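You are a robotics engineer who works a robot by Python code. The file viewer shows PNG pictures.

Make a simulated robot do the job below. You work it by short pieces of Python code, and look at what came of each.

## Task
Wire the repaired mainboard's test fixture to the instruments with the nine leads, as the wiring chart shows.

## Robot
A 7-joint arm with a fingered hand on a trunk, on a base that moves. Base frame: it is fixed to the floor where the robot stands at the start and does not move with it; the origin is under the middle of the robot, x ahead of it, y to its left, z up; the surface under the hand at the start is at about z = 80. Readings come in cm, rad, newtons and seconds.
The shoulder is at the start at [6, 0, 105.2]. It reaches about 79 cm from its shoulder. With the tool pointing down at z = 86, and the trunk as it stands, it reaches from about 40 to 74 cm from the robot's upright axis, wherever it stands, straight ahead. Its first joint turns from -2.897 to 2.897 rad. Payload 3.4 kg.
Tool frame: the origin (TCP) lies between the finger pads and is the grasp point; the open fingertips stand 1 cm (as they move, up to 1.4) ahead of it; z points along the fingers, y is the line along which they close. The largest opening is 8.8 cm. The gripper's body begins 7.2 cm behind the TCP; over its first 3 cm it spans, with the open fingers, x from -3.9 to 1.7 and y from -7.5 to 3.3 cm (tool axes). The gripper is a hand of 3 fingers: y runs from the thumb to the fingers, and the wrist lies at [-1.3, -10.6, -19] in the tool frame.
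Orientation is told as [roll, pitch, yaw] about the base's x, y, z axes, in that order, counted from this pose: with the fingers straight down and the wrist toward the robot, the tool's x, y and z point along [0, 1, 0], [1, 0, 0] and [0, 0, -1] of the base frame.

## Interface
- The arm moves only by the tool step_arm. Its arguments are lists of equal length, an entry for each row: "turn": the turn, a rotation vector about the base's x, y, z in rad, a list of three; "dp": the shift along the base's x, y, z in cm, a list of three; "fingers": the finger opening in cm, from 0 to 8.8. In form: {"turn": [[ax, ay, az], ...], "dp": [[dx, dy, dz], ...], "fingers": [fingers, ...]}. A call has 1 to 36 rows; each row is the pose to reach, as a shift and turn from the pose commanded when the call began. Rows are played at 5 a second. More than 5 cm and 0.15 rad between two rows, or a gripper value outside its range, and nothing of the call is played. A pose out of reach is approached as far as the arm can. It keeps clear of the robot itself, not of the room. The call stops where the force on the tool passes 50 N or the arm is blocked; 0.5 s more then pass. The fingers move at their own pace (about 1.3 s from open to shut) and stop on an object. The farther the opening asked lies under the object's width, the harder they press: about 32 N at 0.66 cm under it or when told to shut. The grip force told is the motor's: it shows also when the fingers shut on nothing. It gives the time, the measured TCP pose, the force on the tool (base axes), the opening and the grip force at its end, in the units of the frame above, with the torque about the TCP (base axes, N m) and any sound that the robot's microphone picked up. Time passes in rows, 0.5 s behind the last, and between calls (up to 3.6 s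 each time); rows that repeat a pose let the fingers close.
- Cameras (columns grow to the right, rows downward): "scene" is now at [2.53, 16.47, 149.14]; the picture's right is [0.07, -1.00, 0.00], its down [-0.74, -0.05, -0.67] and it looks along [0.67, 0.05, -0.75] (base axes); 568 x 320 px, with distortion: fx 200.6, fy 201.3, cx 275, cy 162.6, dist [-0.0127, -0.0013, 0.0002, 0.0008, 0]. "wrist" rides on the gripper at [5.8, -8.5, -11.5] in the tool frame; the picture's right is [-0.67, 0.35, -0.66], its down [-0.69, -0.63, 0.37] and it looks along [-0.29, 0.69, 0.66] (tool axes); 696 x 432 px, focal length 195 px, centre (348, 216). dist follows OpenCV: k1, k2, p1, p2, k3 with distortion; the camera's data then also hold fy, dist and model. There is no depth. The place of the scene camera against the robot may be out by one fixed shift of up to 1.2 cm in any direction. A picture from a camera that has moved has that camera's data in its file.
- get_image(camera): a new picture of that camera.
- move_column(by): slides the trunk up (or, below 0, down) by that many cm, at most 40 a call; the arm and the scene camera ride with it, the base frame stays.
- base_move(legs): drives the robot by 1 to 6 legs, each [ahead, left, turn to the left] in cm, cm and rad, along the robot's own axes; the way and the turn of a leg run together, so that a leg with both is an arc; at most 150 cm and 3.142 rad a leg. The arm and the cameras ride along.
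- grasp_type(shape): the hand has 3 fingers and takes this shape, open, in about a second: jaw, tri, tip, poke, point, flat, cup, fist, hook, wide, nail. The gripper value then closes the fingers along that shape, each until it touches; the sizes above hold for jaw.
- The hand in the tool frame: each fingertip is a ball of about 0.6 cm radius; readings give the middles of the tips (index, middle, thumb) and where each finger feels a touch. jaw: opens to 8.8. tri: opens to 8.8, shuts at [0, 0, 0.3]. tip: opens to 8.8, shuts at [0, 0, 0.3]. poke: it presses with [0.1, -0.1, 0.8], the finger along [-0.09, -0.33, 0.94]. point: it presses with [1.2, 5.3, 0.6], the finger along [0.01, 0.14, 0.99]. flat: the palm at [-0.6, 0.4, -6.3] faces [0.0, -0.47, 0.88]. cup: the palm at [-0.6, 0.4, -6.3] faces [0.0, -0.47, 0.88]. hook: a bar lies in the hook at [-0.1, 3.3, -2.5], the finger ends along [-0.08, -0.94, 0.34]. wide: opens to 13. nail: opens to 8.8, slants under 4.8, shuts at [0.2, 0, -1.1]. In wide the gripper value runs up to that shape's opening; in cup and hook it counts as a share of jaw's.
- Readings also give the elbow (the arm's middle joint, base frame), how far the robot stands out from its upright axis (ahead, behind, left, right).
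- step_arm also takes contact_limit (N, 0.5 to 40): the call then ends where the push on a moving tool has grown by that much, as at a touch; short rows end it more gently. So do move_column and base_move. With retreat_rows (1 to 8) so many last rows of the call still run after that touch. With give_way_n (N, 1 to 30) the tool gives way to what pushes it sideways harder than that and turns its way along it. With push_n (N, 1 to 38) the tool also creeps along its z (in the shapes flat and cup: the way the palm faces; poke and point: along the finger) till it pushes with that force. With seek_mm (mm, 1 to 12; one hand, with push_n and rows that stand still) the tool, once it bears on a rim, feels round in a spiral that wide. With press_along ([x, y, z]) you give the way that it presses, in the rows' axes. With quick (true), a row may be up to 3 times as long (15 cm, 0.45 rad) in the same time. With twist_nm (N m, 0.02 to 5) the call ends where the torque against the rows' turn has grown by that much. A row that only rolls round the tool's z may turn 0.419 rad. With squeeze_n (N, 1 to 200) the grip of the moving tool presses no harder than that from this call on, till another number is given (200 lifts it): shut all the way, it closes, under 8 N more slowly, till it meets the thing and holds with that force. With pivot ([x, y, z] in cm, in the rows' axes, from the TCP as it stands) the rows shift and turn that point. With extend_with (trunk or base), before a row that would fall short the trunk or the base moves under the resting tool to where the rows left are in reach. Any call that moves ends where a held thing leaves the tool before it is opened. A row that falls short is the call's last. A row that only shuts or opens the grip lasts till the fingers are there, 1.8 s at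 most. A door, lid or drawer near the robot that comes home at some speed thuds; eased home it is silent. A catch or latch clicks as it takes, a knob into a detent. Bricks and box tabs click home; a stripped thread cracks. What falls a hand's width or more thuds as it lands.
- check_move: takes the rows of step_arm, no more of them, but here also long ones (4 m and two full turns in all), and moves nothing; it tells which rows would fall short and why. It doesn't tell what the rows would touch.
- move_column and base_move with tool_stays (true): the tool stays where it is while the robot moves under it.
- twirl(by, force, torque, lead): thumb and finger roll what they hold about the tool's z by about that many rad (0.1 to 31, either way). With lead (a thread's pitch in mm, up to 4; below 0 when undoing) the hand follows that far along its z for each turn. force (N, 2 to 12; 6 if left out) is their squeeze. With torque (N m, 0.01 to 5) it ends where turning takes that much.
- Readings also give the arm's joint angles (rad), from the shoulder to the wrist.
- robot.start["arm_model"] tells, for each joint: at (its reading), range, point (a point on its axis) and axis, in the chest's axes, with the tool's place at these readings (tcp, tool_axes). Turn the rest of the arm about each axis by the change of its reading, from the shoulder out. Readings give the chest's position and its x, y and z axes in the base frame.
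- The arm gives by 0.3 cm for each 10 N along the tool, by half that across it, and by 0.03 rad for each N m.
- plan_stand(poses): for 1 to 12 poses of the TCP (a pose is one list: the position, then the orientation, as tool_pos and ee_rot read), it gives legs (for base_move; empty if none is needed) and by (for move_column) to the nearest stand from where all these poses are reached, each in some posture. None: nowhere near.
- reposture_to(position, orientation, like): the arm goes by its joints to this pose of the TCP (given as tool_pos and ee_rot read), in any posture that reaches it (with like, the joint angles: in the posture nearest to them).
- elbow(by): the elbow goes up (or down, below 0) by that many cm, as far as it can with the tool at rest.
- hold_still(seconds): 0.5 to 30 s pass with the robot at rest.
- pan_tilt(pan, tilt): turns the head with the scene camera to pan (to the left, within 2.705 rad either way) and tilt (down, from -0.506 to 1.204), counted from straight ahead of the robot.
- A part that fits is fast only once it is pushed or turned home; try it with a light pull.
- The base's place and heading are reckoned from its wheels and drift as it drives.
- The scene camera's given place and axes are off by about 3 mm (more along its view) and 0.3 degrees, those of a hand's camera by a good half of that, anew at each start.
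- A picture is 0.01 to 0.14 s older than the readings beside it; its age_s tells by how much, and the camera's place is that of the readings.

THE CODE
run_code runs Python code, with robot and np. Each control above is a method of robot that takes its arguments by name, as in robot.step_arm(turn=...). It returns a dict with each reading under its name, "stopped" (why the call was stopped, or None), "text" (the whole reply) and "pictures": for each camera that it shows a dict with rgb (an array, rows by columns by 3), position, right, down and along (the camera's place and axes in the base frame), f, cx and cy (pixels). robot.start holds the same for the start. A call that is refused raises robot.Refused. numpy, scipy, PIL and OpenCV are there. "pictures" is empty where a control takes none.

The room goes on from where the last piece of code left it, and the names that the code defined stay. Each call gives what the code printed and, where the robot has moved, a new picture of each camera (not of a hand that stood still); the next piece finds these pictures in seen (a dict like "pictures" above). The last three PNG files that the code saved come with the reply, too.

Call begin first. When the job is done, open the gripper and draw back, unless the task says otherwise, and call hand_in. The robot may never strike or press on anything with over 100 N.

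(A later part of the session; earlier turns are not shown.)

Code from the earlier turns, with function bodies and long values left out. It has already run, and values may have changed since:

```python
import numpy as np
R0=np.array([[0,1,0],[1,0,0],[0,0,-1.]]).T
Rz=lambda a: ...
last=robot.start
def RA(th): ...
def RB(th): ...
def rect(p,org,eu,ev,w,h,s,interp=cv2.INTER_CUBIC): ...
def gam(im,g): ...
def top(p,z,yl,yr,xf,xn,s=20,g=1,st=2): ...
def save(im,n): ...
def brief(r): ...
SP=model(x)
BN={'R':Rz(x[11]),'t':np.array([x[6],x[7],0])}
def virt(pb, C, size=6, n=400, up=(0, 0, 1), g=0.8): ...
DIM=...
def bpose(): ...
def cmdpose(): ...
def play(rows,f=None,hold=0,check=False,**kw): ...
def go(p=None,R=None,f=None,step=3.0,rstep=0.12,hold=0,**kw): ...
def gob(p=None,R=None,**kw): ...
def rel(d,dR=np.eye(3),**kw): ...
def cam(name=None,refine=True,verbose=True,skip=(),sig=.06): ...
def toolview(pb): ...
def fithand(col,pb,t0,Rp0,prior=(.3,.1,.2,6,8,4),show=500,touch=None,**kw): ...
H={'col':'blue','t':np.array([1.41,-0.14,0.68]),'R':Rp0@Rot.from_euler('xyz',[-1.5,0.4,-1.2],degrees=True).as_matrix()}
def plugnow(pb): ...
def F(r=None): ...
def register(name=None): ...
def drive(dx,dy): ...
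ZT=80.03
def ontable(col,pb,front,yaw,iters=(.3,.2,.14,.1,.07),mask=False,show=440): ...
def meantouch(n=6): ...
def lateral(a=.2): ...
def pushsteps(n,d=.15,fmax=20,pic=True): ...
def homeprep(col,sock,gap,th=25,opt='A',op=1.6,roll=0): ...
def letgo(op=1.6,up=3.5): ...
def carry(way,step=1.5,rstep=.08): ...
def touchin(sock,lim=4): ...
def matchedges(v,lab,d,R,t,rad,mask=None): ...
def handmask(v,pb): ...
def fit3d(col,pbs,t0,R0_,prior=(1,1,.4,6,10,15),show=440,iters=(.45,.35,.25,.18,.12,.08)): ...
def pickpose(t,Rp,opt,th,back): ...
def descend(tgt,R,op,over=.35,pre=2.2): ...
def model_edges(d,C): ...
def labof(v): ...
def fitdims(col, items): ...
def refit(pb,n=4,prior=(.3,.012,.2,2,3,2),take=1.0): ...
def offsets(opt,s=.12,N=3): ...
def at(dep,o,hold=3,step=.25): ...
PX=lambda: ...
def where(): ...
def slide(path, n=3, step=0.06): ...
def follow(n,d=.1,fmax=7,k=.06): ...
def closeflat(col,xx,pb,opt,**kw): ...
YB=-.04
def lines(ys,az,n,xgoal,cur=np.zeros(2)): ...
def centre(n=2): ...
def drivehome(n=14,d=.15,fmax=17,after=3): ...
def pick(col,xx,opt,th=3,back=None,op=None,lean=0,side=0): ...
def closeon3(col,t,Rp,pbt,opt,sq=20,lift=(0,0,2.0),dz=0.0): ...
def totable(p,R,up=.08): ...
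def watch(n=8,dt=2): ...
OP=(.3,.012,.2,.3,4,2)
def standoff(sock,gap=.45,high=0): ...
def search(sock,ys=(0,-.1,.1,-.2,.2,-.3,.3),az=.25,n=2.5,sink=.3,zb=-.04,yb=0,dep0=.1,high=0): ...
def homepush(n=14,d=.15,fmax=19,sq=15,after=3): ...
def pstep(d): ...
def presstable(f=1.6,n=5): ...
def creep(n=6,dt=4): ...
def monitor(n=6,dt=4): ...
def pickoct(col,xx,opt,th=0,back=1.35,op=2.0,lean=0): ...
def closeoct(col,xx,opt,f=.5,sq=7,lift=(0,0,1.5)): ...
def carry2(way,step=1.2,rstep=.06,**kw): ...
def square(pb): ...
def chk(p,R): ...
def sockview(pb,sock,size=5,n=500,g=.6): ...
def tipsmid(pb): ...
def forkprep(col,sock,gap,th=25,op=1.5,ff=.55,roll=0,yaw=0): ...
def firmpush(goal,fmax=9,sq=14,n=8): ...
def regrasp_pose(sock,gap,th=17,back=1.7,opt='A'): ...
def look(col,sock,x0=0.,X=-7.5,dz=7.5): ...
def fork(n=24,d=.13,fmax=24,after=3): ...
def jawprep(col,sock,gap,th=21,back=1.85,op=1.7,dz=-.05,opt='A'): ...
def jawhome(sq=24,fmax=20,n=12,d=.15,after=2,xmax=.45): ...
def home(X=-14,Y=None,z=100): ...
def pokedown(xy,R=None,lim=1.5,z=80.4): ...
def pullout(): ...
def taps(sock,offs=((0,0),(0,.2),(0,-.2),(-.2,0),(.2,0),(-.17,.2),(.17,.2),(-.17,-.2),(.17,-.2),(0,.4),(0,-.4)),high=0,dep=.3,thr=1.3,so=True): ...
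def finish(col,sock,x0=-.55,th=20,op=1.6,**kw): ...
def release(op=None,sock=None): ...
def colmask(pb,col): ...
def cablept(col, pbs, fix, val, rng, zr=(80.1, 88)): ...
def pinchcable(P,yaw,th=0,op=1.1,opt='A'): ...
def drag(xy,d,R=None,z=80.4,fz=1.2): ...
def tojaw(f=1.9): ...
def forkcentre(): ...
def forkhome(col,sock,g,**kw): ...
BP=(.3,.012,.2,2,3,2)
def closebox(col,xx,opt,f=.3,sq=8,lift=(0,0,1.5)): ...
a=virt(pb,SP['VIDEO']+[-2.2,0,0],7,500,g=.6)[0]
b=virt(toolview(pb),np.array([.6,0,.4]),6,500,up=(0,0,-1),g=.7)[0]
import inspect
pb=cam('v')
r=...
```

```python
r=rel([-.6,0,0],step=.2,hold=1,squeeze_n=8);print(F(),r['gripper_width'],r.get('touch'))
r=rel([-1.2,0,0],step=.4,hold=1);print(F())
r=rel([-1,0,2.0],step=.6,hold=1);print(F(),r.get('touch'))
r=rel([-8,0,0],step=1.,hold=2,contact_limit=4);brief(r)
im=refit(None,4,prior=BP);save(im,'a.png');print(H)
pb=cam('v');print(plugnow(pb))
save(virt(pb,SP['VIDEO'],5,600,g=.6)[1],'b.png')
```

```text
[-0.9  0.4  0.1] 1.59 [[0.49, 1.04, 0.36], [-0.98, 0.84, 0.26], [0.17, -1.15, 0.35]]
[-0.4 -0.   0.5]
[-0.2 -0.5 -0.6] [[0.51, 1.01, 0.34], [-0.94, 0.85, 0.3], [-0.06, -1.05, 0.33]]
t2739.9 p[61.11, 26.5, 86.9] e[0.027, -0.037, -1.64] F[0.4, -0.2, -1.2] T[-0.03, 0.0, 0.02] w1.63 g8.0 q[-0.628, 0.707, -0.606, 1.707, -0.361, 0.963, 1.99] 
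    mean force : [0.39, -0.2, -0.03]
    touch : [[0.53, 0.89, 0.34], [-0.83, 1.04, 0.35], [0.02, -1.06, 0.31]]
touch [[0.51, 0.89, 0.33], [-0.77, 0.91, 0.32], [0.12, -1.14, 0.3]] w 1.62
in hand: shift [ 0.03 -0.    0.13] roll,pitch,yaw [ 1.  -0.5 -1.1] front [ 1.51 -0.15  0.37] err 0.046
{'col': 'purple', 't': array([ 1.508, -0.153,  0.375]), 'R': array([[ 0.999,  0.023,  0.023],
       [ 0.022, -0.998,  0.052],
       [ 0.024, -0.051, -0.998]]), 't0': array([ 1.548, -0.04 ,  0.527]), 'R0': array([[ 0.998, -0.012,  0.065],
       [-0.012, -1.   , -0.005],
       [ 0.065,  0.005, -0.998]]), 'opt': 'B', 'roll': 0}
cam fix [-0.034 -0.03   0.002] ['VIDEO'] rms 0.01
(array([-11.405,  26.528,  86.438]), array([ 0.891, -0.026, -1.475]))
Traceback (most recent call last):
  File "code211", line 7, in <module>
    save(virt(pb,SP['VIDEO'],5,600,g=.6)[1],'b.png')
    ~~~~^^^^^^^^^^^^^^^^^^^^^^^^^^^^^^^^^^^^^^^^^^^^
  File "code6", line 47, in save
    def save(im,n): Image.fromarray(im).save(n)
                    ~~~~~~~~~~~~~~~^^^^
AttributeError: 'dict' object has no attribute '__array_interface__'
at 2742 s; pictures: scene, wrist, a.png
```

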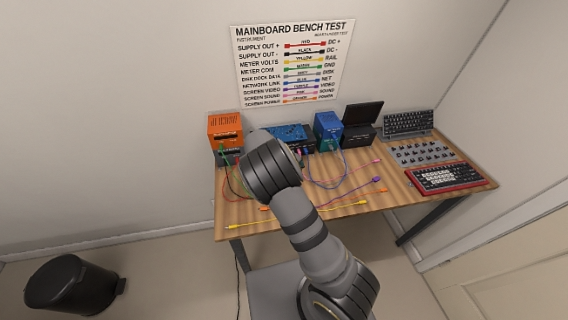

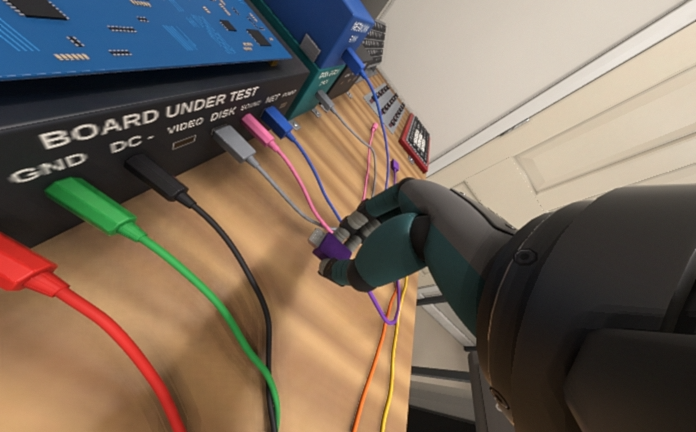

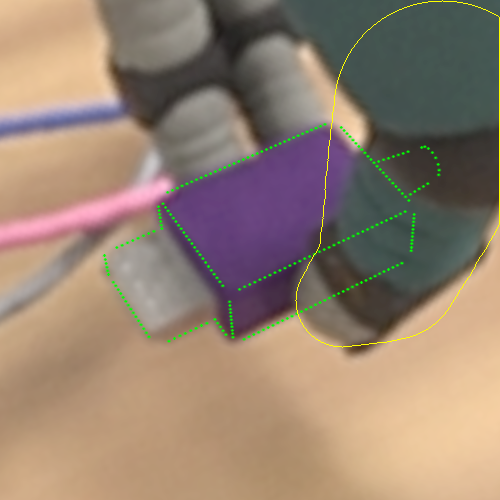

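```python
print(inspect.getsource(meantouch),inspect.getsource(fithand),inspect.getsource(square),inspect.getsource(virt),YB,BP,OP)
T=[];TT=[]
for i in range(8):
    r=rel([0,0,0],hold=1);TT.append(r['fingertips'])
    if r.get('touch') and all(r['touch']):T.append(r['touch'])
print(np.mean(T,0).round(3),np.std(T,0).round(3),len(T));print(np.mean(TT,0).round(3),np.std(TT,0).round(3),r['gripper_width'])
pb=cam('v')
save(virt(pb,SP['VIDEO'],4,600,g=.6)[0],'b.png')
save(gam(rect(pb,(0,26.4+2,84.55+1.5),(0,-1,0),(0,0,-1),4,3,150),.6),'c.png')
```

```text
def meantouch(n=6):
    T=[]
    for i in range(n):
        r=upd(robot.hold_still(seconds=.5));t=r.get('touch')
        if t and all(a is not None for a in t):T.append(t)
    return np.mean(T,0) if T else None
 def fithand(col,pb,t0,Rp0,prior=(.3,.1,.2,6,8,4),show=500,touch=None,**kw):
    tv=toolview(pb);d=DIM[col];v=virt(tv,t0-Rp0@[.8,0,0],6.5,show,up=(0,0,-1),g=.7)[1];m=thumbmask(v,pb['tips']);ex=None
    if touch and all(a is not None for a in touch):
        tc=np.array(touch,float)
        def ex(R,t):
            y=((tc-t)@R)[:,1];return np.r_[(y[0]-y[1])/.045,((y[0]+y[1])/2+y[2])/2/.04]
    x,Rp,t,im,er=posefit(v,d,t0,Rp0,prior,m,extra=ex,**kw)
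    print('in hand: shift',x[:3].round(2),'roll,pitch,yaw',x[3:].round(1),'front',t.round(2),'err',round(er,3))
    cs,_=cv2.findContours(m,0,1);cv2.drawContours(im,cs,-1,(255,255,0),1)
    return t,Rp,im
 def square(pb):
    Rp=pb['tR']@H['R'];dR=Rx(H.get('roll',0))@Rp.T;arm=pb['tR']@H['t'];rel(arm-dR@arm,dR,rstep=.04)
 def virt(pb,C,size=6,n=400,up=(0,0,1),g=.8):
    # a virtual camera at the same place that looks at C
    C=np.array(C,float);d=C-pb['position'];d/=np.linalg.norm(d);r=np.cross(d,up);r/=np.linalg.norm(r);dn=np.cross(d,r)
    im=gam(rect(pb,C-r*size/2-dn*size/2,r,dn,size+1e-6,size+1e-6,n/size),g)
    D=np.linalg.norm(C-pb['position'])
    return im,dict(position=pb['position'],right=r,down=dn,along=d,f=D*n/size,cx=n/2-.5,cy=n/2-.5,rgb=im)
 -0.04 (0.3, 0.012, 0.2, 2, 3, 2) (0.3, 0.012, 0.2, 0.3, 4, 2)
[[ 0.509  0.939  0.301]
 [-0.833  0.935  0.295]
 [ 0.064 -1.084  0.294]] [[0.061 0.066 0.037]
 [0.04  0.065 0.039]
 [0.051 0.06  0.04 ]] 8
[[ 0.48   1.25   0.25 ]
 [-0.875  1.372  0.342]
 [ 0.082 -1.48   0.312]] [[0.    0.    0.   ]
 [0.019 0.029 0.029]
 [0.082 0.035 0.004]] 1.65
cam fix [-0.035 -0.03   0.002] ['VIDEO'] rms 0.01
at 2746 s; pictures: scene, wrist, b.png, c.png
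```

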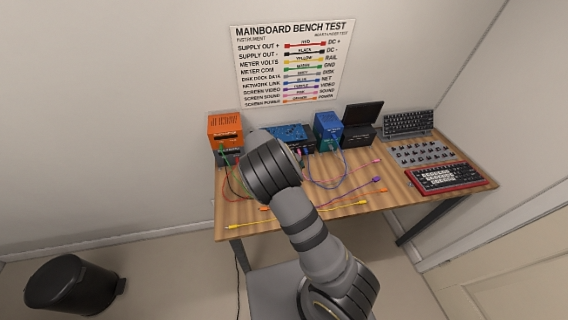

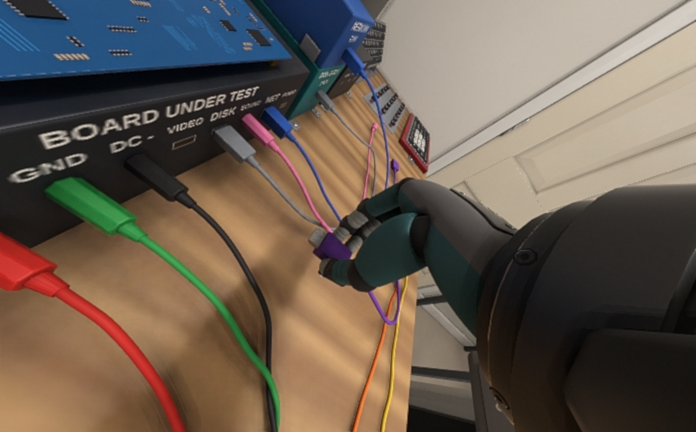

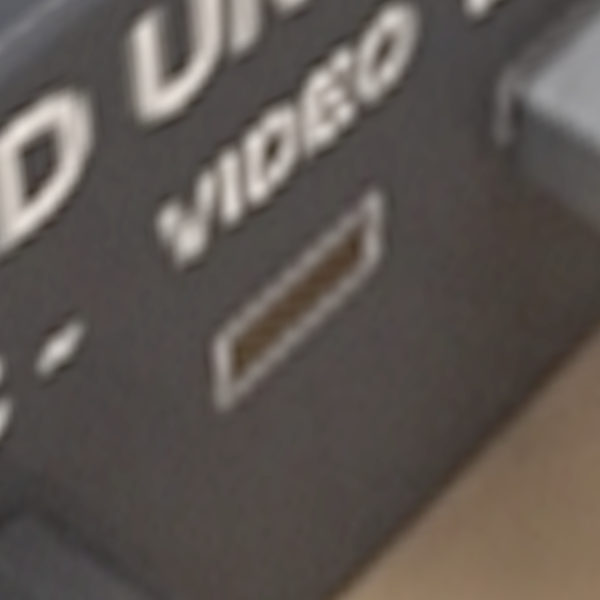

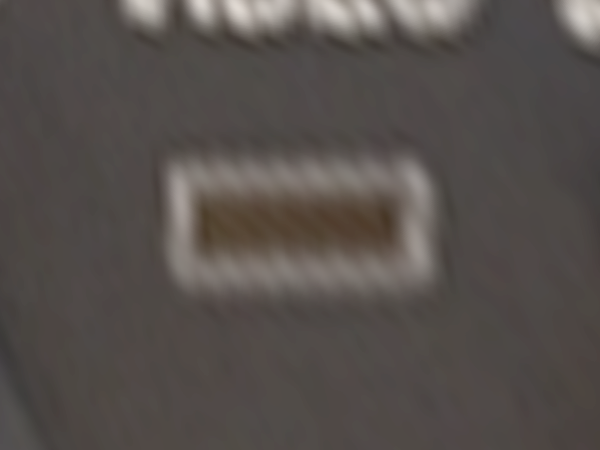

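```python
import linecache
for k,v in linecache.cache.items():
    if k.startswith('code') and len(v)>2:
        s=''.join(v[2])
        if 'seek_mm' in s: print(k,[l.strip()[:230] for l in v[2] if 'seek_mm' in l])
pb=cam(verbose=False);ims=[]
t0=H['t'].copy();t0[1]=-.1;t0[2]=.42
for pr in [(.3,.012,.2,.1,.1,.1),(.3,.012,.2,8,8,8)]:
    t,Rp,im=fithand('purple',pb,t0,np.diag([1.,-1,-1]),prior=pr);ims.append(im)
save(np.hstack(ims),'a.png')
```

```text
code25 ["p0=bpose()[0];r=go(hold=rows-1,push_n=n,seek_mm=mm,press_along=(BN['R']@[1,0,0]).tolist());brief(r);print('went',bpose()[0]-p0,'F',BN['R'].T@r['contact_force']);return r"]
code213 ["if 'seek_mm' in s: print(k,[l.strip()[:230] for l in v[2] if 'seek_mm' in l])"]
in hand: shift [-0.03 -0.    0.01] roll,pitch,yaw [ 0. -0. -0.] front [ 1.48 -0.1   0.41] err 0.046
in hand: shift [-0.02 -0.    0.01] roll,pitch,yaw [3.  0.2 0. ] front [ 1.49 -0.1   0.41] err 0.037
at 2746 s; pictures: a.png
```

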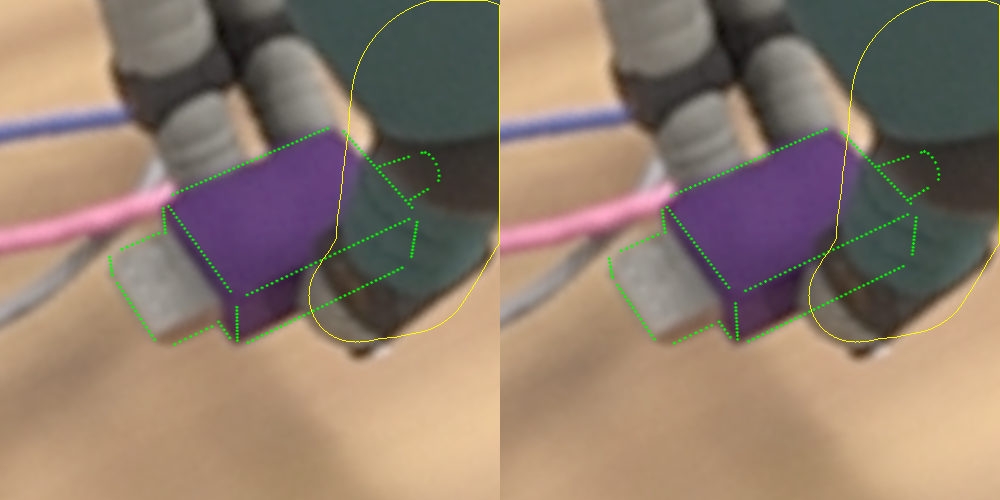

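```python
t,Rp,im=fithand('purple',pb,t0,np.diag([1.,-1,-1]),prior=(.3,.012,.2,2.5,3,2));H['t']=t;H['R']=Rp
def turnabout(pt_plug,dR,**kw):
    tp,tR=bpose();arm=tR@(H['t']+H['R']@np.array(pt_plug,float));return rel(arm-dR@arm,dR,rstep=.03,**kw)
def pslide(d,n=2.5,hold=2,step=.06):
    p0,Ra=cmdpose();d=np.r_[0,d];k=max(1,int(np.ceil(np.linalg.norm(d)/step)))
    rows=[(p0+BN['R']@(d*i/k),Ra) for i in range(1,k+1)];rows+=[rows[-1]]*hold
    return play(rows[:36],push_n=n,press_along=PX())
def tiltstart(sock,yaw=-6,d=.25,z0=-.35,high=0):
    if not standoff(sock,gap=.6,high=high):return False
    nl=DIM[H['col']]['nl'];turnabout([nl,0,0],Rz(yaw));rel([0,np.sign(yaw)*d,z0],step=.2,hold=2);print('tilted',F(),plugnow(cam(verbose=False)))
    for i in range(10):
        r=rel([.25 if i==0 else .1,0,0],hold=2)
        if F()[0]<-1.5:break
    print('touch',F(),where().round(2));return True
def sweep(d,k,n=2.5,lim=2.6):
    ax=int(abs(d[1])>abs(d[0]))+1
    for i in range(k):
        r=pslide(d,n);print(i,where().round(2),bpose()[0].round(2),F(),r['gripper_width'])
        if -F()[ax]*np.sign(d[ax-1])>lim or r['stopped']:return True
    return False
if tiltstart('VIDEO'): print(sweep([0,.1],9))
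```

```text
in hand: shift [-0.02 -0.    0.01] roll,pitch,yaw [ 1.9 -0.1  0.1] front [ 1.48 -0.1   0.41] err 0.038
move [ 9.96 -0.23 -1.94]
standoff (array([-1.482, 26.291, 84.535]), array([-0.045, -0.253, -0.01 ])) F [-0.2  0.3  0.2] [[0.61, 1.16, 0.31], [-0.8, 0.98, 0.26], [0.21, -1.04, 0.2]]
tilted [-0.1  0.8  0.6] (array([-1.56 , 26.092, 84.129]), array([ 0.148, -0.339, -5.969]))
touch [-2.5  1.3  0.7] [-0.79 26.04 84.13]
0 [-0.74 26.   84.18] [-2.02 26.09 84.66] [-1.9  1.6  0. ] 1.79
1 [-0.8  26.03 84.43] [-2.21 26.01 84.77] [-2.5  1.3 -0.2] 1.78
2 [-0.8  26.03 84.44] [-2.21 26.01 84.78] [-3.3  0.7 -1.1] 1.78
3 [-0.79 26.09 84.54] [-2.16 25.99 84.92] [-2.4  0.8 -0.5] 1.77
4 [-0.81 25.99 84.68] [-2.12 26.06 85.04] [-2.4  0.3 -0.2] 1.77
5 [-0.78 25.98 84.86] [-2.2  26.02 85.31] [-1.9  0.2 -0.7] 1.72
6 [-0.77 26.01 84.92] [-2.1  26.1  85.27] [-2.   0.  -0.8] 1.72
7 [-0.71 26.11 84.95] [-2.02 26.04 85.24] [-2.4 -0.1  0. ] 1.61
8 [-0.72 25.92 84.99] [-1.96 26.   85.42] [-2.3  0.2 -0.4] 1.6
False
at 2771 s; pictures: scene, wrist
```

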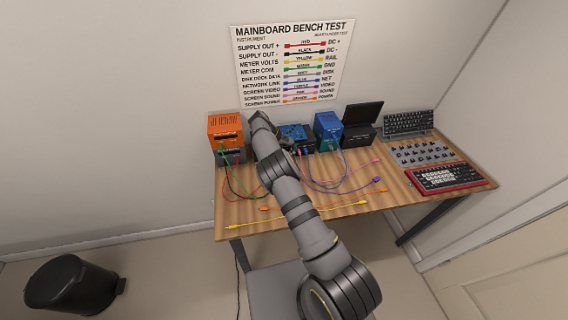

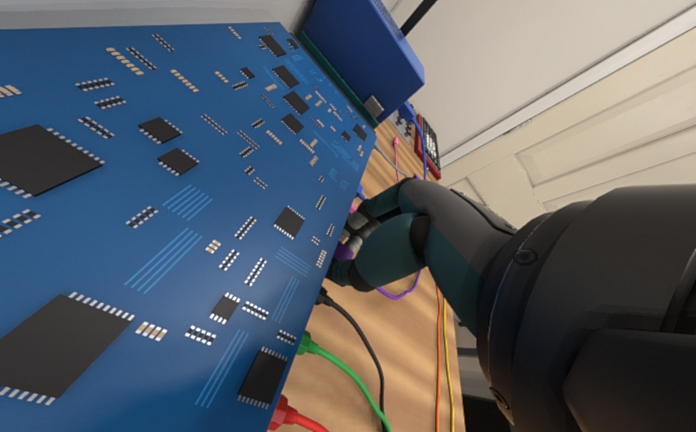

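```python
r=rel([-.6,0,0],step=.2,hold=1,squeeze_n=8);print(F(),r['gripper_width'],r.get('touch'))
r=rel([-1.2,.3,0],step=.4,hold=1);print(F())
r=rel([-1,0,1.5],step=.6,hold=1)
print(carry2([(-11.5,26.4,86.3,0)],contact_limit=4))
im=refit(None,6,prior=(.3,.012,.2,3,4,3));save(im,'a.png');print(H['t'],H['R'].round(3))
pb=cam('v');print(plugnow(pb))
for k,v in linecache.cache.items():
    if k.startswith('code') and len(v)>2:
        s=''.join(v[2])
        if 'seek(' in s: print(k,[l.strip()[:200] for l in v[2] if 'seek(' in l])
```

```text
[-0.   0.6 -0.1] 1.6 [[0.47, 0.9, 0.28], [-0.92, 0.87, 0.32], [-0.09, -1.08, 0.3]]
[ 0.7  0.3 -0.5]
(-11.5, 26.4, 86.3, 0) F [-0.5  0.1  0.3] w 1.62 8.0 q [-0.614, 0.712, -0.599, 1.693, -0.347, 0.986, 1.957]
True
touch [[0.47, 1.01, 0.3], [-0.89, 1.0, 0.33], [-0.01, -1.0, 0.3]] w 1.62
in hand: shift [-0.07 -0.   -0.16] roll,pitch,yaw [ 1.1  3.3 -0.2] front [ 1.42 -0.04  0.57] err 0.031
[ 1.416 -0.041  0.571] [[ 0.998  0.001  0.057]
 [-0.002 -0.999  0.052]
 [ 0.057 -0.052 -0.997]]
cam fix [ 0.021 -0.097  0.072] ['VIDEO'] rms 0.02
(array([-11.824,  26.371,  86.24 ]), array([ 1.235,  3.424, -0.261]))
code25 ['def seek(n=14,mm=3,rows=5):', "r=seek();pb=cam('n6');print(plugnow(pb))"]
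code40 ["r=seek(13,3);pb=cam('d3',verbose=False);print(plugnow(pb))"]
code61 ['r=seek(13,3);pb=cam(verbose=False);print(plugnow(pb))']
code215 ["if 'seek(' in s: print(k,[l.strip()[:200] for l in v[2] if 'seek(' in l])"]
at 2782 s; pictures: scene, wrist, a.png
```

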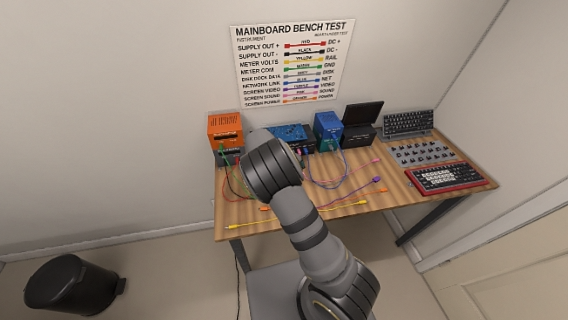

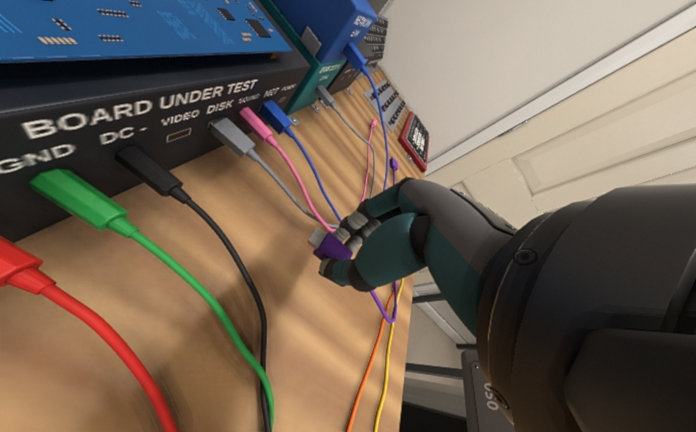

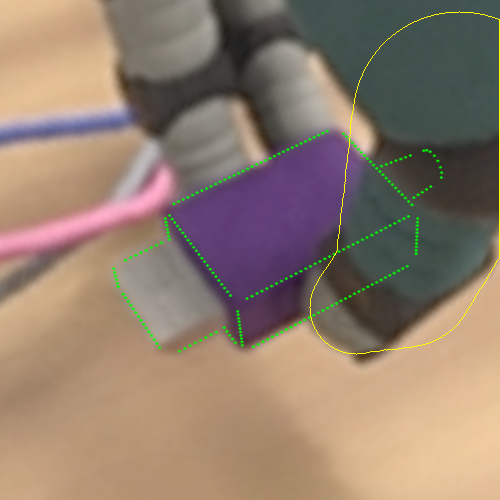

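```python
def ylines(zs,ay=.3,n=3,sink=.22,dep0=.15,x0=None,yb=0):
    xs=[]
    for j,z in enumerate(zs):
        s=1 if j%2==0 else -1
        at(-.2,np.array([yb-s*ay,z]),hold=0,step=.3);f=at(dep0,np.array([yb-s*ay,z]),hold=1,step=.2)
        r=slide([[2*s*ay,0],[s*ay*.6,0],[s*ay,0]],n=n);w=where();xs.append(w[0])
        print(z,w.round(2),F(),r['gripper_width'],r.get('heard',''))
        ref=x0 if x0 is not None else min(xs)
        if w[0]>ref+sink or abs(F()[1])>2.4:return True
        if r['stopped']:return False
        rel([-.35,0,0],step=.35)
    return False
if standoff('VIDEO'):
    print(ylines([0,.07,-.07,.14,-.14,.21,-.21],x0=-.75,dep0=.25))
```

```text
cam fix [ 0.051 -0.     0.03 ] ['VIDEO'] rms 0.01
move [10.45 -0.01 -1.63]
standoff (array([-1.372, 26.544, 84.452]), array([-0.067, -0.199,  0.301])) F [-0.   0.  -0.1] [[0.51, 1.04, 0.31], [-0.92, 1.02, 0.37], [0.02, -0.94, 0.25]]
0 [-0.51 26.48 84.57] [-0.9 -1.4 -0.3] 1.68 
True
at 2794 s; pictures: scene, wrist
```

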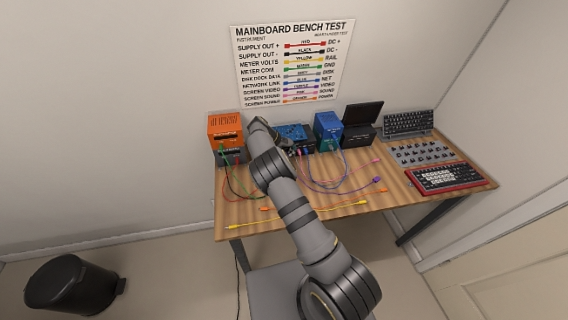

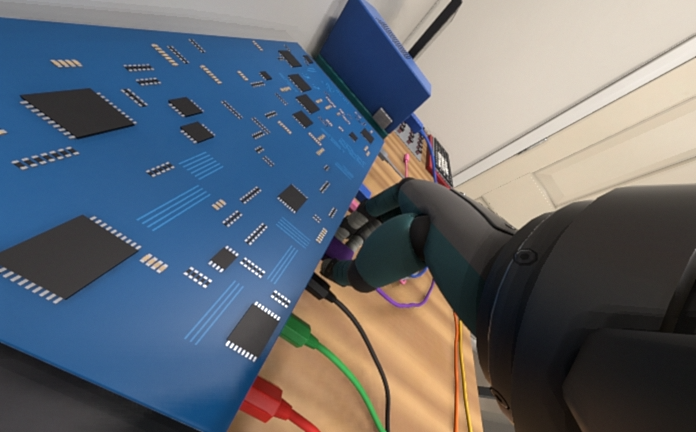

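```python
rel([0,-.1,0],hold=2);print(F(),where().round(2))
for i in range(5):
    r=rel([.1,0,0],hold=2);print(i,where().round(2),F(),r['ft_torque'],r['gripper_width'],r.get('heard',''))
    if F()[0]<-3.5:break
o=lateral(.22);print(where())
```

```text
[-2.7 -1.5 -0.4] [-0.48 26.48 84.53]
0 [-0.45 26.41 84.45] [-3.6 -1.3 -0.5] [-0.01, 0.02, -0.02] 1.66 
Y+,Y-,Z+,Z-,0: [-4.8 -2.  -0.3] [-3.5  0.3 -0.4] [-2.7 -0.5 -1.8] [-3.8  0.1  0.9] [-3.8 -0.8 -0.6]
[-0.443 26.393 84.436]
at 2801 s; pictures: scene, wrist
```

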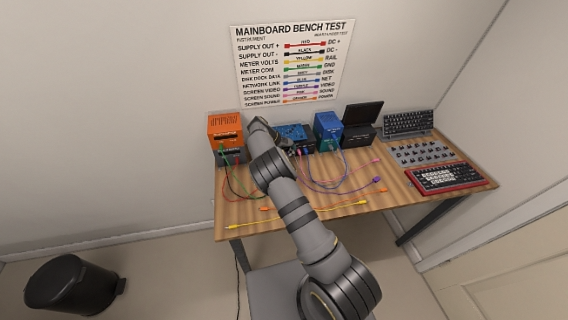

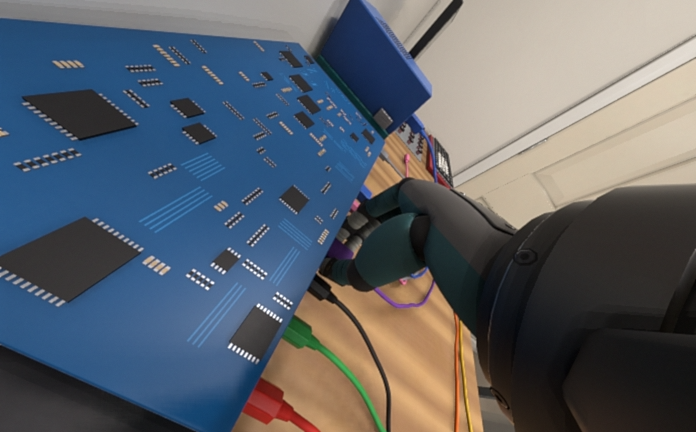

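```python
rel([0,-.08,-.05],hold=1)
sn=jawhome(sq=18,fmax=15,n=9,d=.15,after=1,xmax=.55);print(sn)
```

```text
0 [-0.39 26.32 84.51] [-5.2 -0.4  0.6] [-0.05, 0.0, 0.05] 1.35 18.0 
1 [-0.31 26.22 84.53] [-5.9 -0.6  1.3] [0.0, 0.03, 0.0] 1.34 17.6 
2 [-0.35 26.22 84.61] [-7.5  1.7  0.2] [-0.01, 0.05, 0.02] 1.31 17.4 
3 [-0.12 26.11 84.54] [-9.3 -1.   1. ] [0.01, 0.07, 0.01] 1.3 17.9 
4 [-0.08 26.2  84.49] [-11.1  -0.5   1.1] [0.0, 0.03, 0.0] 1.28 17.7 
5 [-0.11 26.22 84.54] [-13.4   0.9   0.7] [0.0, 0.03, 0.0] 1.27 18.3 
6 [ 0.33 26.42 84.51] [-10.7  -0.8   0.1] [-0.02, 0.04, -0.06] 1.28 18.1 snap
7 [ 0.37 26.45 84.49] [-14.2   1.5  -0.1] [-0.03, 0.01, -0.02] 1.29 18.5 
eased [-1.7  1.9 -0.7] [ 0.083 26.251 84.455]
True
at 2808 s; pictures: scene, wrist
```

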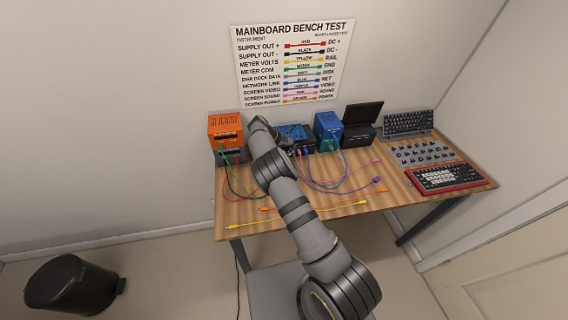

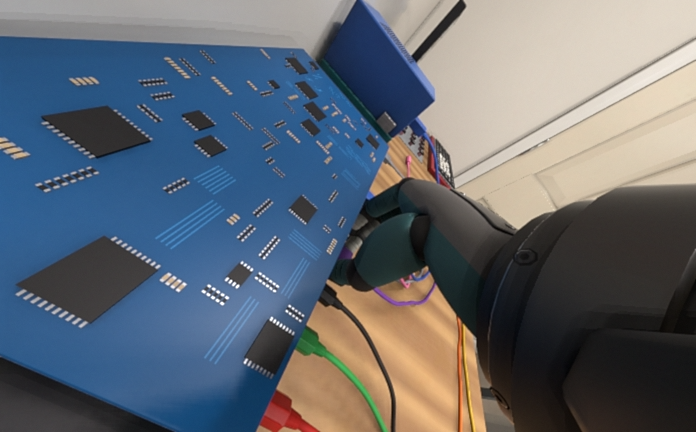

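```python
rel([0,.1,0],hold=1);release(2.15,'VIDEO')
g,im=look('purple','VIDEO',-.2);save(im,'a.png')
```

```text
relaxed [-0.7 -1.1 -1.1]
open [ 0.  -0.9  0.3] [None, [-0.89, 2.46, 0.39], [0.29, -2.36, 0.3]]
t2818.9 p[66.0, 19.11, 92.14] e[-0.523, -0.139, -0.066] F[-0.3, -1.0, 0.1] T[-0.02, -0.01, -0.01] w2.14 g0.1 q[-0.96, 0.838, -1.26, 2.028, -1.293, -0.209, 1.468] 
    mean force : [-0.15, 0.03, 0.93]
cam fix [-0.003  0.045 -0.066] ['POWER'] rms 0.03
purple VIDEO gap -0.04 off [-0.03  0.05] turn [ 1.  -2.1  0.8] err 0.067
at 2819 s; pictures: scene, wrist, a.png
```

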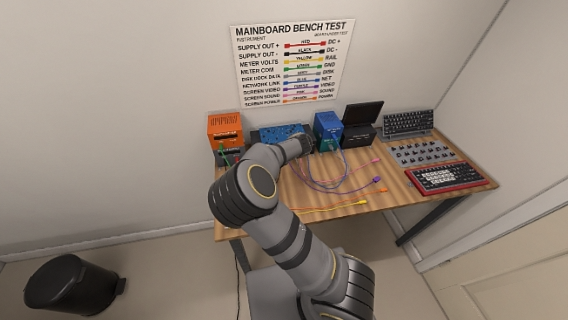

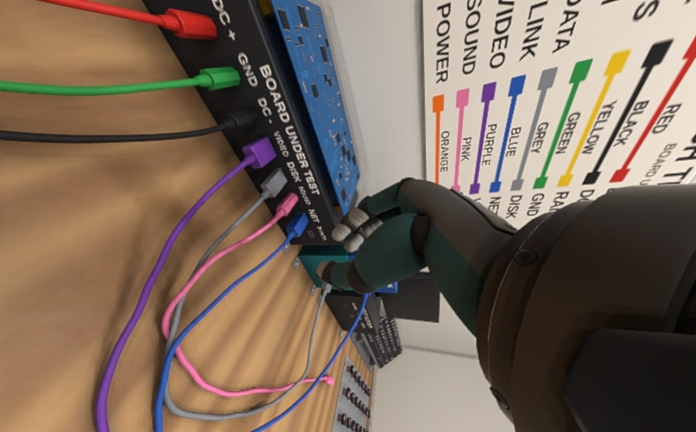

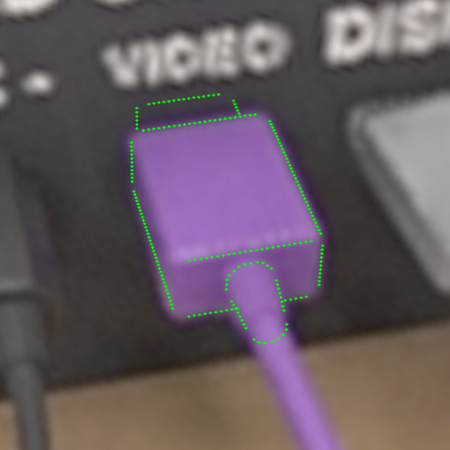

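```python
home(X=-14,Y=22,z=102)
go(hold=3);pb=cam('o1');save(top(pb,ZT+.3,58,-26,2,-34,s=14,g=.8,st=4),'a.png')
print(last['robot x, y, heading'])
```

```text
t2825.1 p[59.67, 22.12, 101.98] e[0.002, -0.004, -0.067] F[-0.4, 0.0, 0.2] T[0.0, 0.01, 0.0] w2.14 g0.0 q[-0.335, -0.007, -0.639, 2.011, 0.302, 0.522, -0.466] 
cam fix [-0.091  0.085 -0.107] ['VOLTS'] rms 0.04
[11.86, 32.02, -0.015]
at 2826 s; pictures: scene, wrist, a.png
```

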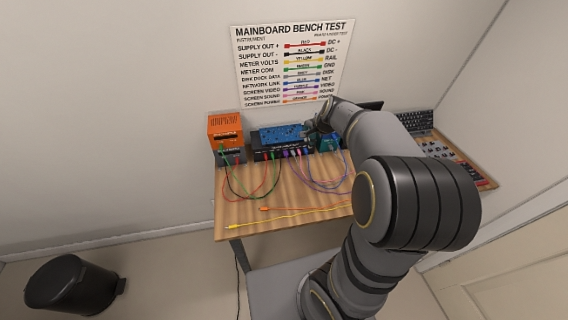

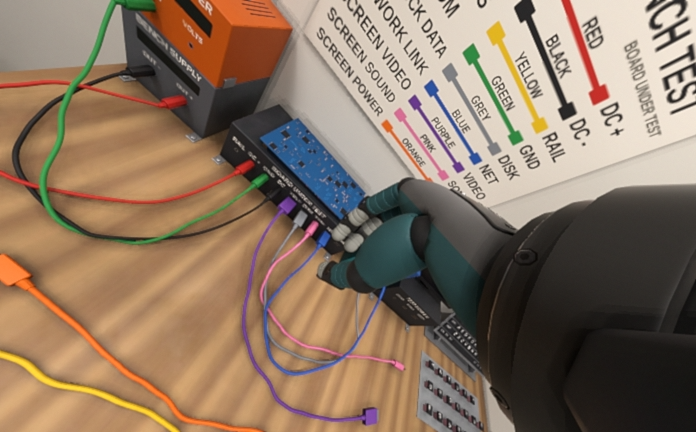

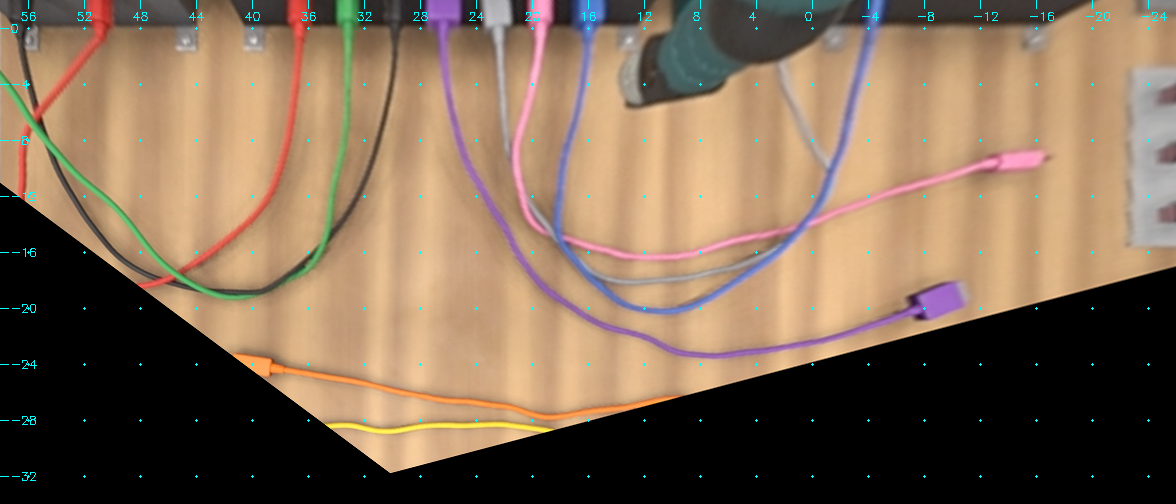

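```python
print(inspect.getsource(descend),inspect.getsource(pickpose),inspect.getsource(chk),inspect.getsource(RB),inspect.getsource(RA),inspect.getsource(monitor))
drive(-4,0);gob([-10,36,90],R0,hold=3);register('r')
for p,R in [([-23.9,40,80.9],Rz(84)@RB(0)),([-1.5,14.4,85],RB(0)),([-14,14.4,87],RB(0))]:print(chk(p,R))
```

```text
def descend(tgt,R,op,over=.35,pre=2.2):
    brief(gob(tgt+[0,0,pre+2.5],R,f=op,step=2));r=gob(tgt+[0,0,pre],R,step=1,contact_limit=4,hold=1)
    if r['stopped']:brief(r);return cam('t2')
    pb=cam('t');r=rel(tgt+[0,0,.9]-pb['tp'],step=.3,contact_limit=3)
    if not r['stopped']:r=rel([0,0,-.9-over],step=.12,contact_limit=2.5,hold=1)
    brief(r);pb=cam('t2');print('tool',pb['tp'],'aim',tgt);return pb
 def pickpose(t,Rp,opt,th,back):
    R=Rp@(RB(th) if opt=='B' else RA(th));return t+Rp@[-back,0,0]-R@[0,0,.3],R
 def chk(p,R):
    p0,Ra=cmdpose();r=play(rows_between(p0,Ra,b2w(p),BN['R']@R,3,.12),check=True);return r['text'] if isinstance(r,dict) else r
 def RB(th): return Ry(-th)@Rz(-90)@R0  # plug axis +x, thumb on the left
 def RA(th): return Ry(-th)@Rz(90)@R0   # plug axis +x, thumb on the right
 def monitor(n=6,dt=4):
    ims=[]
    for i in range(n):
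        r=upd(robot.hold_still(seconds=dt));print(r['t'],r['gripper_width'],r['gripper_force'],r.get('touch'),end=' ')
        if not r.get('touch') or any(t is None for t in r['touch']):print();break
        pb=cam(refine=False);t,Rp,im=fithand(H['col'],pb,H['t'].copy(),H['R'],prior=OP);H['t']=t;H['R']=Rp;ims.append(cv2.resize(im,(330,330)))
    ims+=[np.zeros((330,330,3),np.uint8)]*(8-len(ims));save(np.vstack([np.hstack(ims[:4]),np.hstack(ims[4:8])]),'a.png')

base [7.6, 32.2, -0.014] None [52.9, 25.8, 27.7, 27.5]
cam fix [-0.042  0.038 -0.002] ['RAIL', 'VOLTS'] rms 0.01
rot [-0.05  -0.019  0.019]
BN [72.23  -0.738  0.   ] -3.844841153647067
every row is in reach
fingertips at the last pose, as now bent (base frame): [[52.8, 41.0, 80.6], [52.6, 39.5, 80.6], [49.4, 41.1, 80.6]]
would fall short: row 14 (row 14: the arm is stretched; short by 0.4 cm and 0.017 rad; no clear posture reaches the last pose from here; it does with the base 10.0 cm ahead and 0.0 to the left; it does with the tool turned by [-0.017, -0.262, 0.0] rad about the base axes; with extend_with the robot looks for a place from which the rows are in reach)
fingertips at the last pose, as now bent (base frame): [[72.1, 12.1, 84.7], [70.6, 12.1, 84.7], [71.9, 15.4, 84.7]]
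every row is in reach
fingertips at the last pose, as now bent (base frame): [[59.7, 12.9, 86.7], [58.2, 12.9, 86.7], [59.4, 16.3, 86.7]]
at 2829 s; pictures: scene, wrist
```

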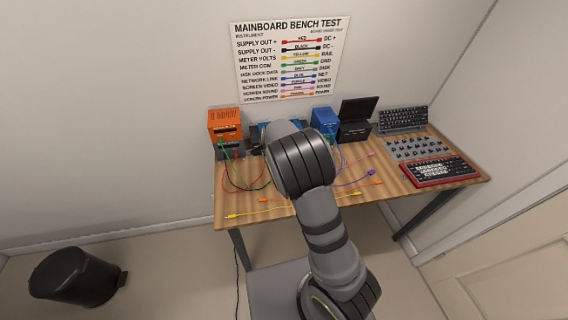

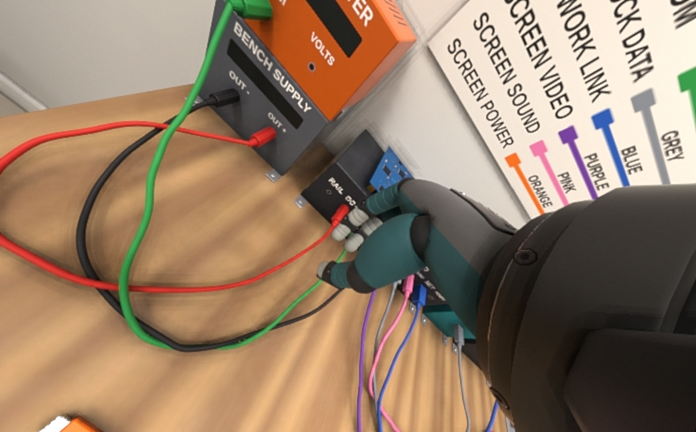

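```python
drive(2.5,-4.5);gob([-10,36,90],R0,hold=3);register('r')
for p,R in [([-23.9,40,80.9],Rz(84)@RB(0)),([-1.2,14.4,85],RB(0))]:print(chk(p,R))
brief(gob([-23.9,39.5,88],Rz(84)@RB(0),hold=3));pb=cam('o')
xx,im=ontable('orange',pb,[-23.9,41.55],84);save(im,'a.png')
save(virt(pb,[-24,40.3,80.3],6,600,g=.8)[0],'b.png')
```

```text
base [9.9, 27.61, -0.011] None [61.8, 25.4, 25.5, 25.4]
cam fix [ 0.004  0.051 -0.009] ['RAIL', 'VOLTS'] rms 0.01
rot [-0.11  -0.04   0.043]
BN [72.245 -0.78   0.   ] -3.8148616206291526
every row is in reach
fingertips at the last pose, as now bent (base frame): [[52.8, 40.9, 80.6], [52.6, 39.4, 80.6], [49.4, 41.0, 80.6]]
every row is in reach
fingertips at the last pose, as now bent (base frame): [[72.5, 12.0, 84.7], [71.0, 12.0, 84.7], [72.2, 15.3, 84.7]]
t2833.0 p[51.04, 40.15, 88.14] e[0.003, 0.004, -0.173] F[-0.1, -1.3, 0.0] T[0.0, 0.02, 0.04] w2.14 g0.0 q[-1.787, 0.466, -1.353, 2.395, 0.332, 0.133, 0.424] 
    mean force : [-0.83, -0.32, 0.49]
cam fix [-0.042 -0.04  -0.03 ] ['RAIL', 'VOLTS'] rms 0.11
orange on table [-23.88  41.2   80.03  81.03] err 0.019
at 2833 s; pictures: scene, wrist, a.png, b.png
```

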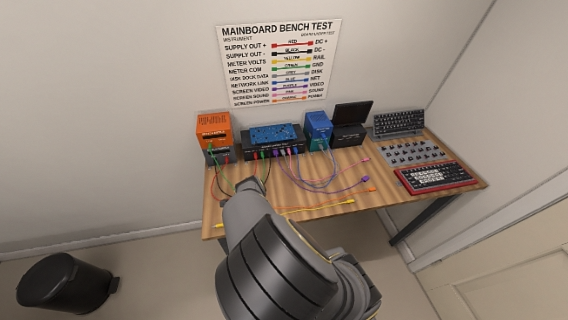

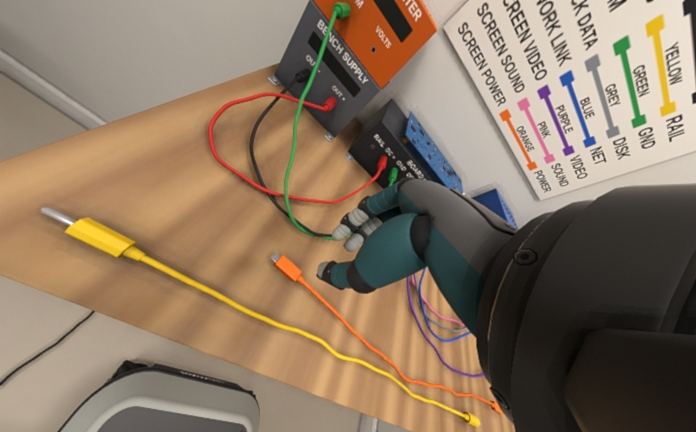

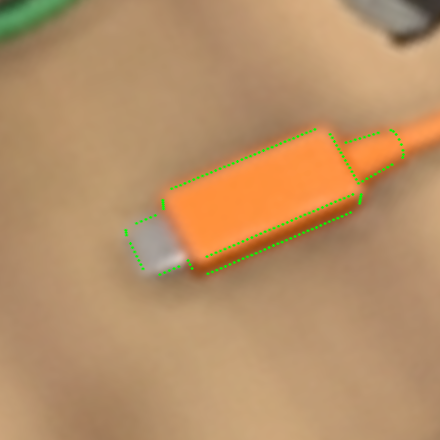

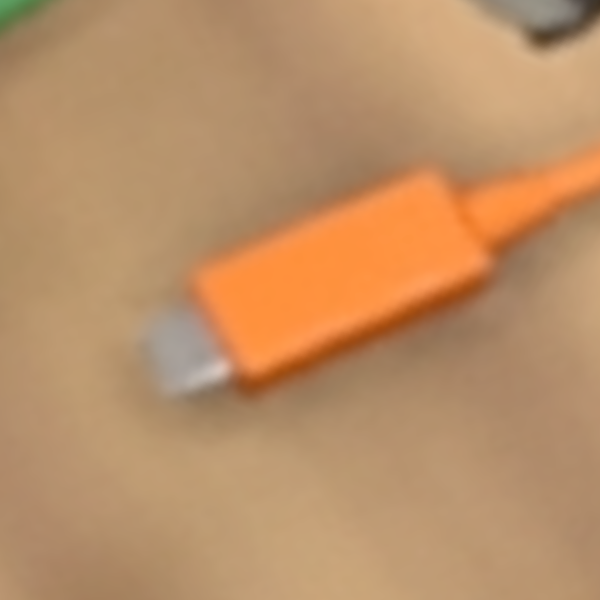

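```python
x3,im=pickoct('orange',xx,'B',th=2,back=1.45,op=2.0);save(im,'a.png')
```

```text
t2833.9 p[50.9, 40.38, 86.0] e[0.036, -0.001, -0.227] F[0.0, 0.2, 0.0] T[-0.01, -0.01, 0.02] w2.08 g0.0 q[-1.676, 0.51, -1.204, 2.402, 0.398, 0.061, 0.475] 
cam fix [-0.003 -0.04   0.019] ['RAIL'] rms 0.03
STOPPED: stopped in row 12: the force on the tool changed by as much as was asked; the commanded pose now lies on the row's line, as far along as the tool got []
t2839.8 p[50.85, 40.32, 81.07] e[0.036, -0.001, -0.227] F[0.3, 0.2, 0.6] T[0.04, 0.03, 0.0] w2.26 g0.1 q[-1.372, 0.583, -0.864, 2.384, 0.412, -0.108, 0.506] STOP: stopped in row 12: the force on the tool changed by as much as was asked; the commanded pose now lies on the row's line, as far along as the tool got
    stopped in row 12 : the force on the tool changed by as much as was asked; the commanded pose now lies on the row's line, as far along as the tool got
cam fix [-0.021  0.047 -0.088] ['RAIL'] rms 0.04
tool [-24.164  39.655  80.942] aim [-24.108  39.762  81.13 ]
orange on table [-23.95  41.22  80.03  81.73] err 0.059
STOPPED: stopped in row 4: the held thing left the tool; the commanded pose is now the measured one []
pressed [0.7 0.1 4.1] 1.78 [None, [-1.21, 1.2, 0.89], None] tp [-24.14  39.68  80.98] tips [[-22.73, 40.0, 80.69], [-22.92, 38.6, 80.66], [-25.63, 39.91, 80.75]]
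orange on table [-23.95  41.26  80.03  80.81] err 0.048
plug in tool [ 1.57 -0.06  0.68]
at 2845 s; pictures: scene, wrist, a.png
```

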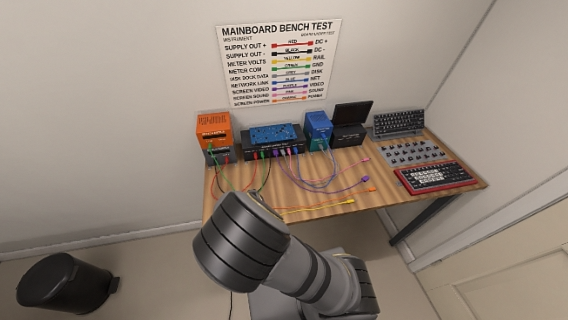

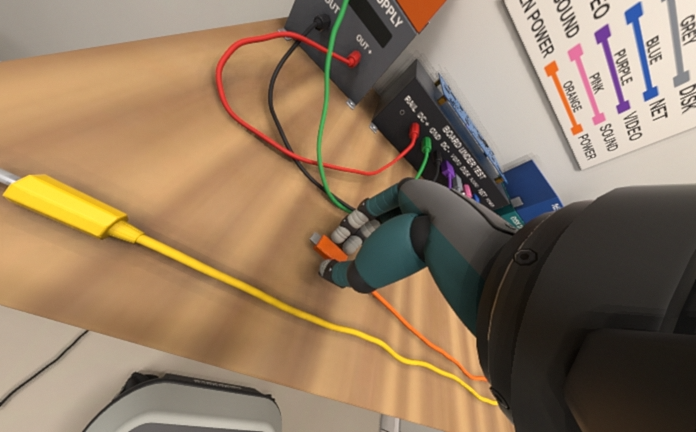

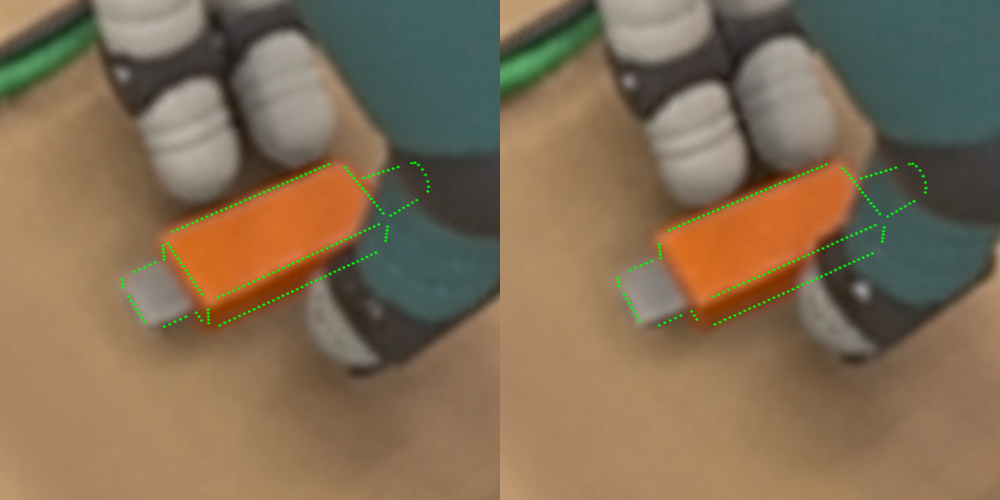

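```python
r=rel([0,0,-.1],hold=3);print(F(),r.get('touch'),r['fingertips'])
im=closebox('orange',x3,'B',f=.3,sq=7);save(im,'a.png');print(H['t'],H['R'].round(3))
```

```text
[-0.4 -0.9  8.7] [None, [-1.24, 1.25, 0.95], [0.22, -1.73, 0.99]] [[0.53, 1.35, 0.31], [-0.88, 1.38, 0.29], [-0.02, -1.39, 0.31]]
t2848.2 p[50.77, 40.48, 80.97] e[0.037, 0.002, -0.224] F[-3.7, 0.4, 10.4] T[0.06, 0.15, 0.04] w0.89 g7.3 q[-1.367, 0.579, -0.859, 2.382, 0.41, -0.105, 0.506] 
    mean force : [-3.2, 0.08, 10.54]
    touch : [[0.51, 0.61, 0.31], [-0.94, 0.57, 0.32], [0.2, -1.16, 0.8]]
tp [-24.25  39.78  80.99] tips [[-23.18, 40.1, 80.66], [-23.42, 38.75, 80.71], [-25.42, 39.98, 80.68]]
t2849.7 p[50.97, 40.37, 82.17] e[0.035, -0.001, -0.228] F[0.1, 0.5, -0.3] T[0.0, 0.03, 0.0] w0.86 g6.9 q[-1.445, 0.56, -0.942, 2.389, 0.421, -0.065, 0.49] 
    touch : [[0.47, 0.68, 0.25], [-0.91, 0.79, 0.23], [-0.1, -0.64, 0.37]]
expected [1.49 0.06 0.69]
touch [[0.38, 0.68, 0.29], [-0.9, 0.71, 0.32], [-0.12, -0.6, 0.33]] w 0.86
in hand: shift [0.03 0.   0.03] roll,pitch,yaw [-0.3 -0.  -0.6] front [1.52 0.01 0.67] err 0.034
[1.517 0.008 0.667] [[ 0.999  0.01   0.038]
 [ 0.01  -1.    -0.011]
 [ 0.038  0.011 -0.999]]
at 2851 s; pictures: scene, wrist, a.png
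```

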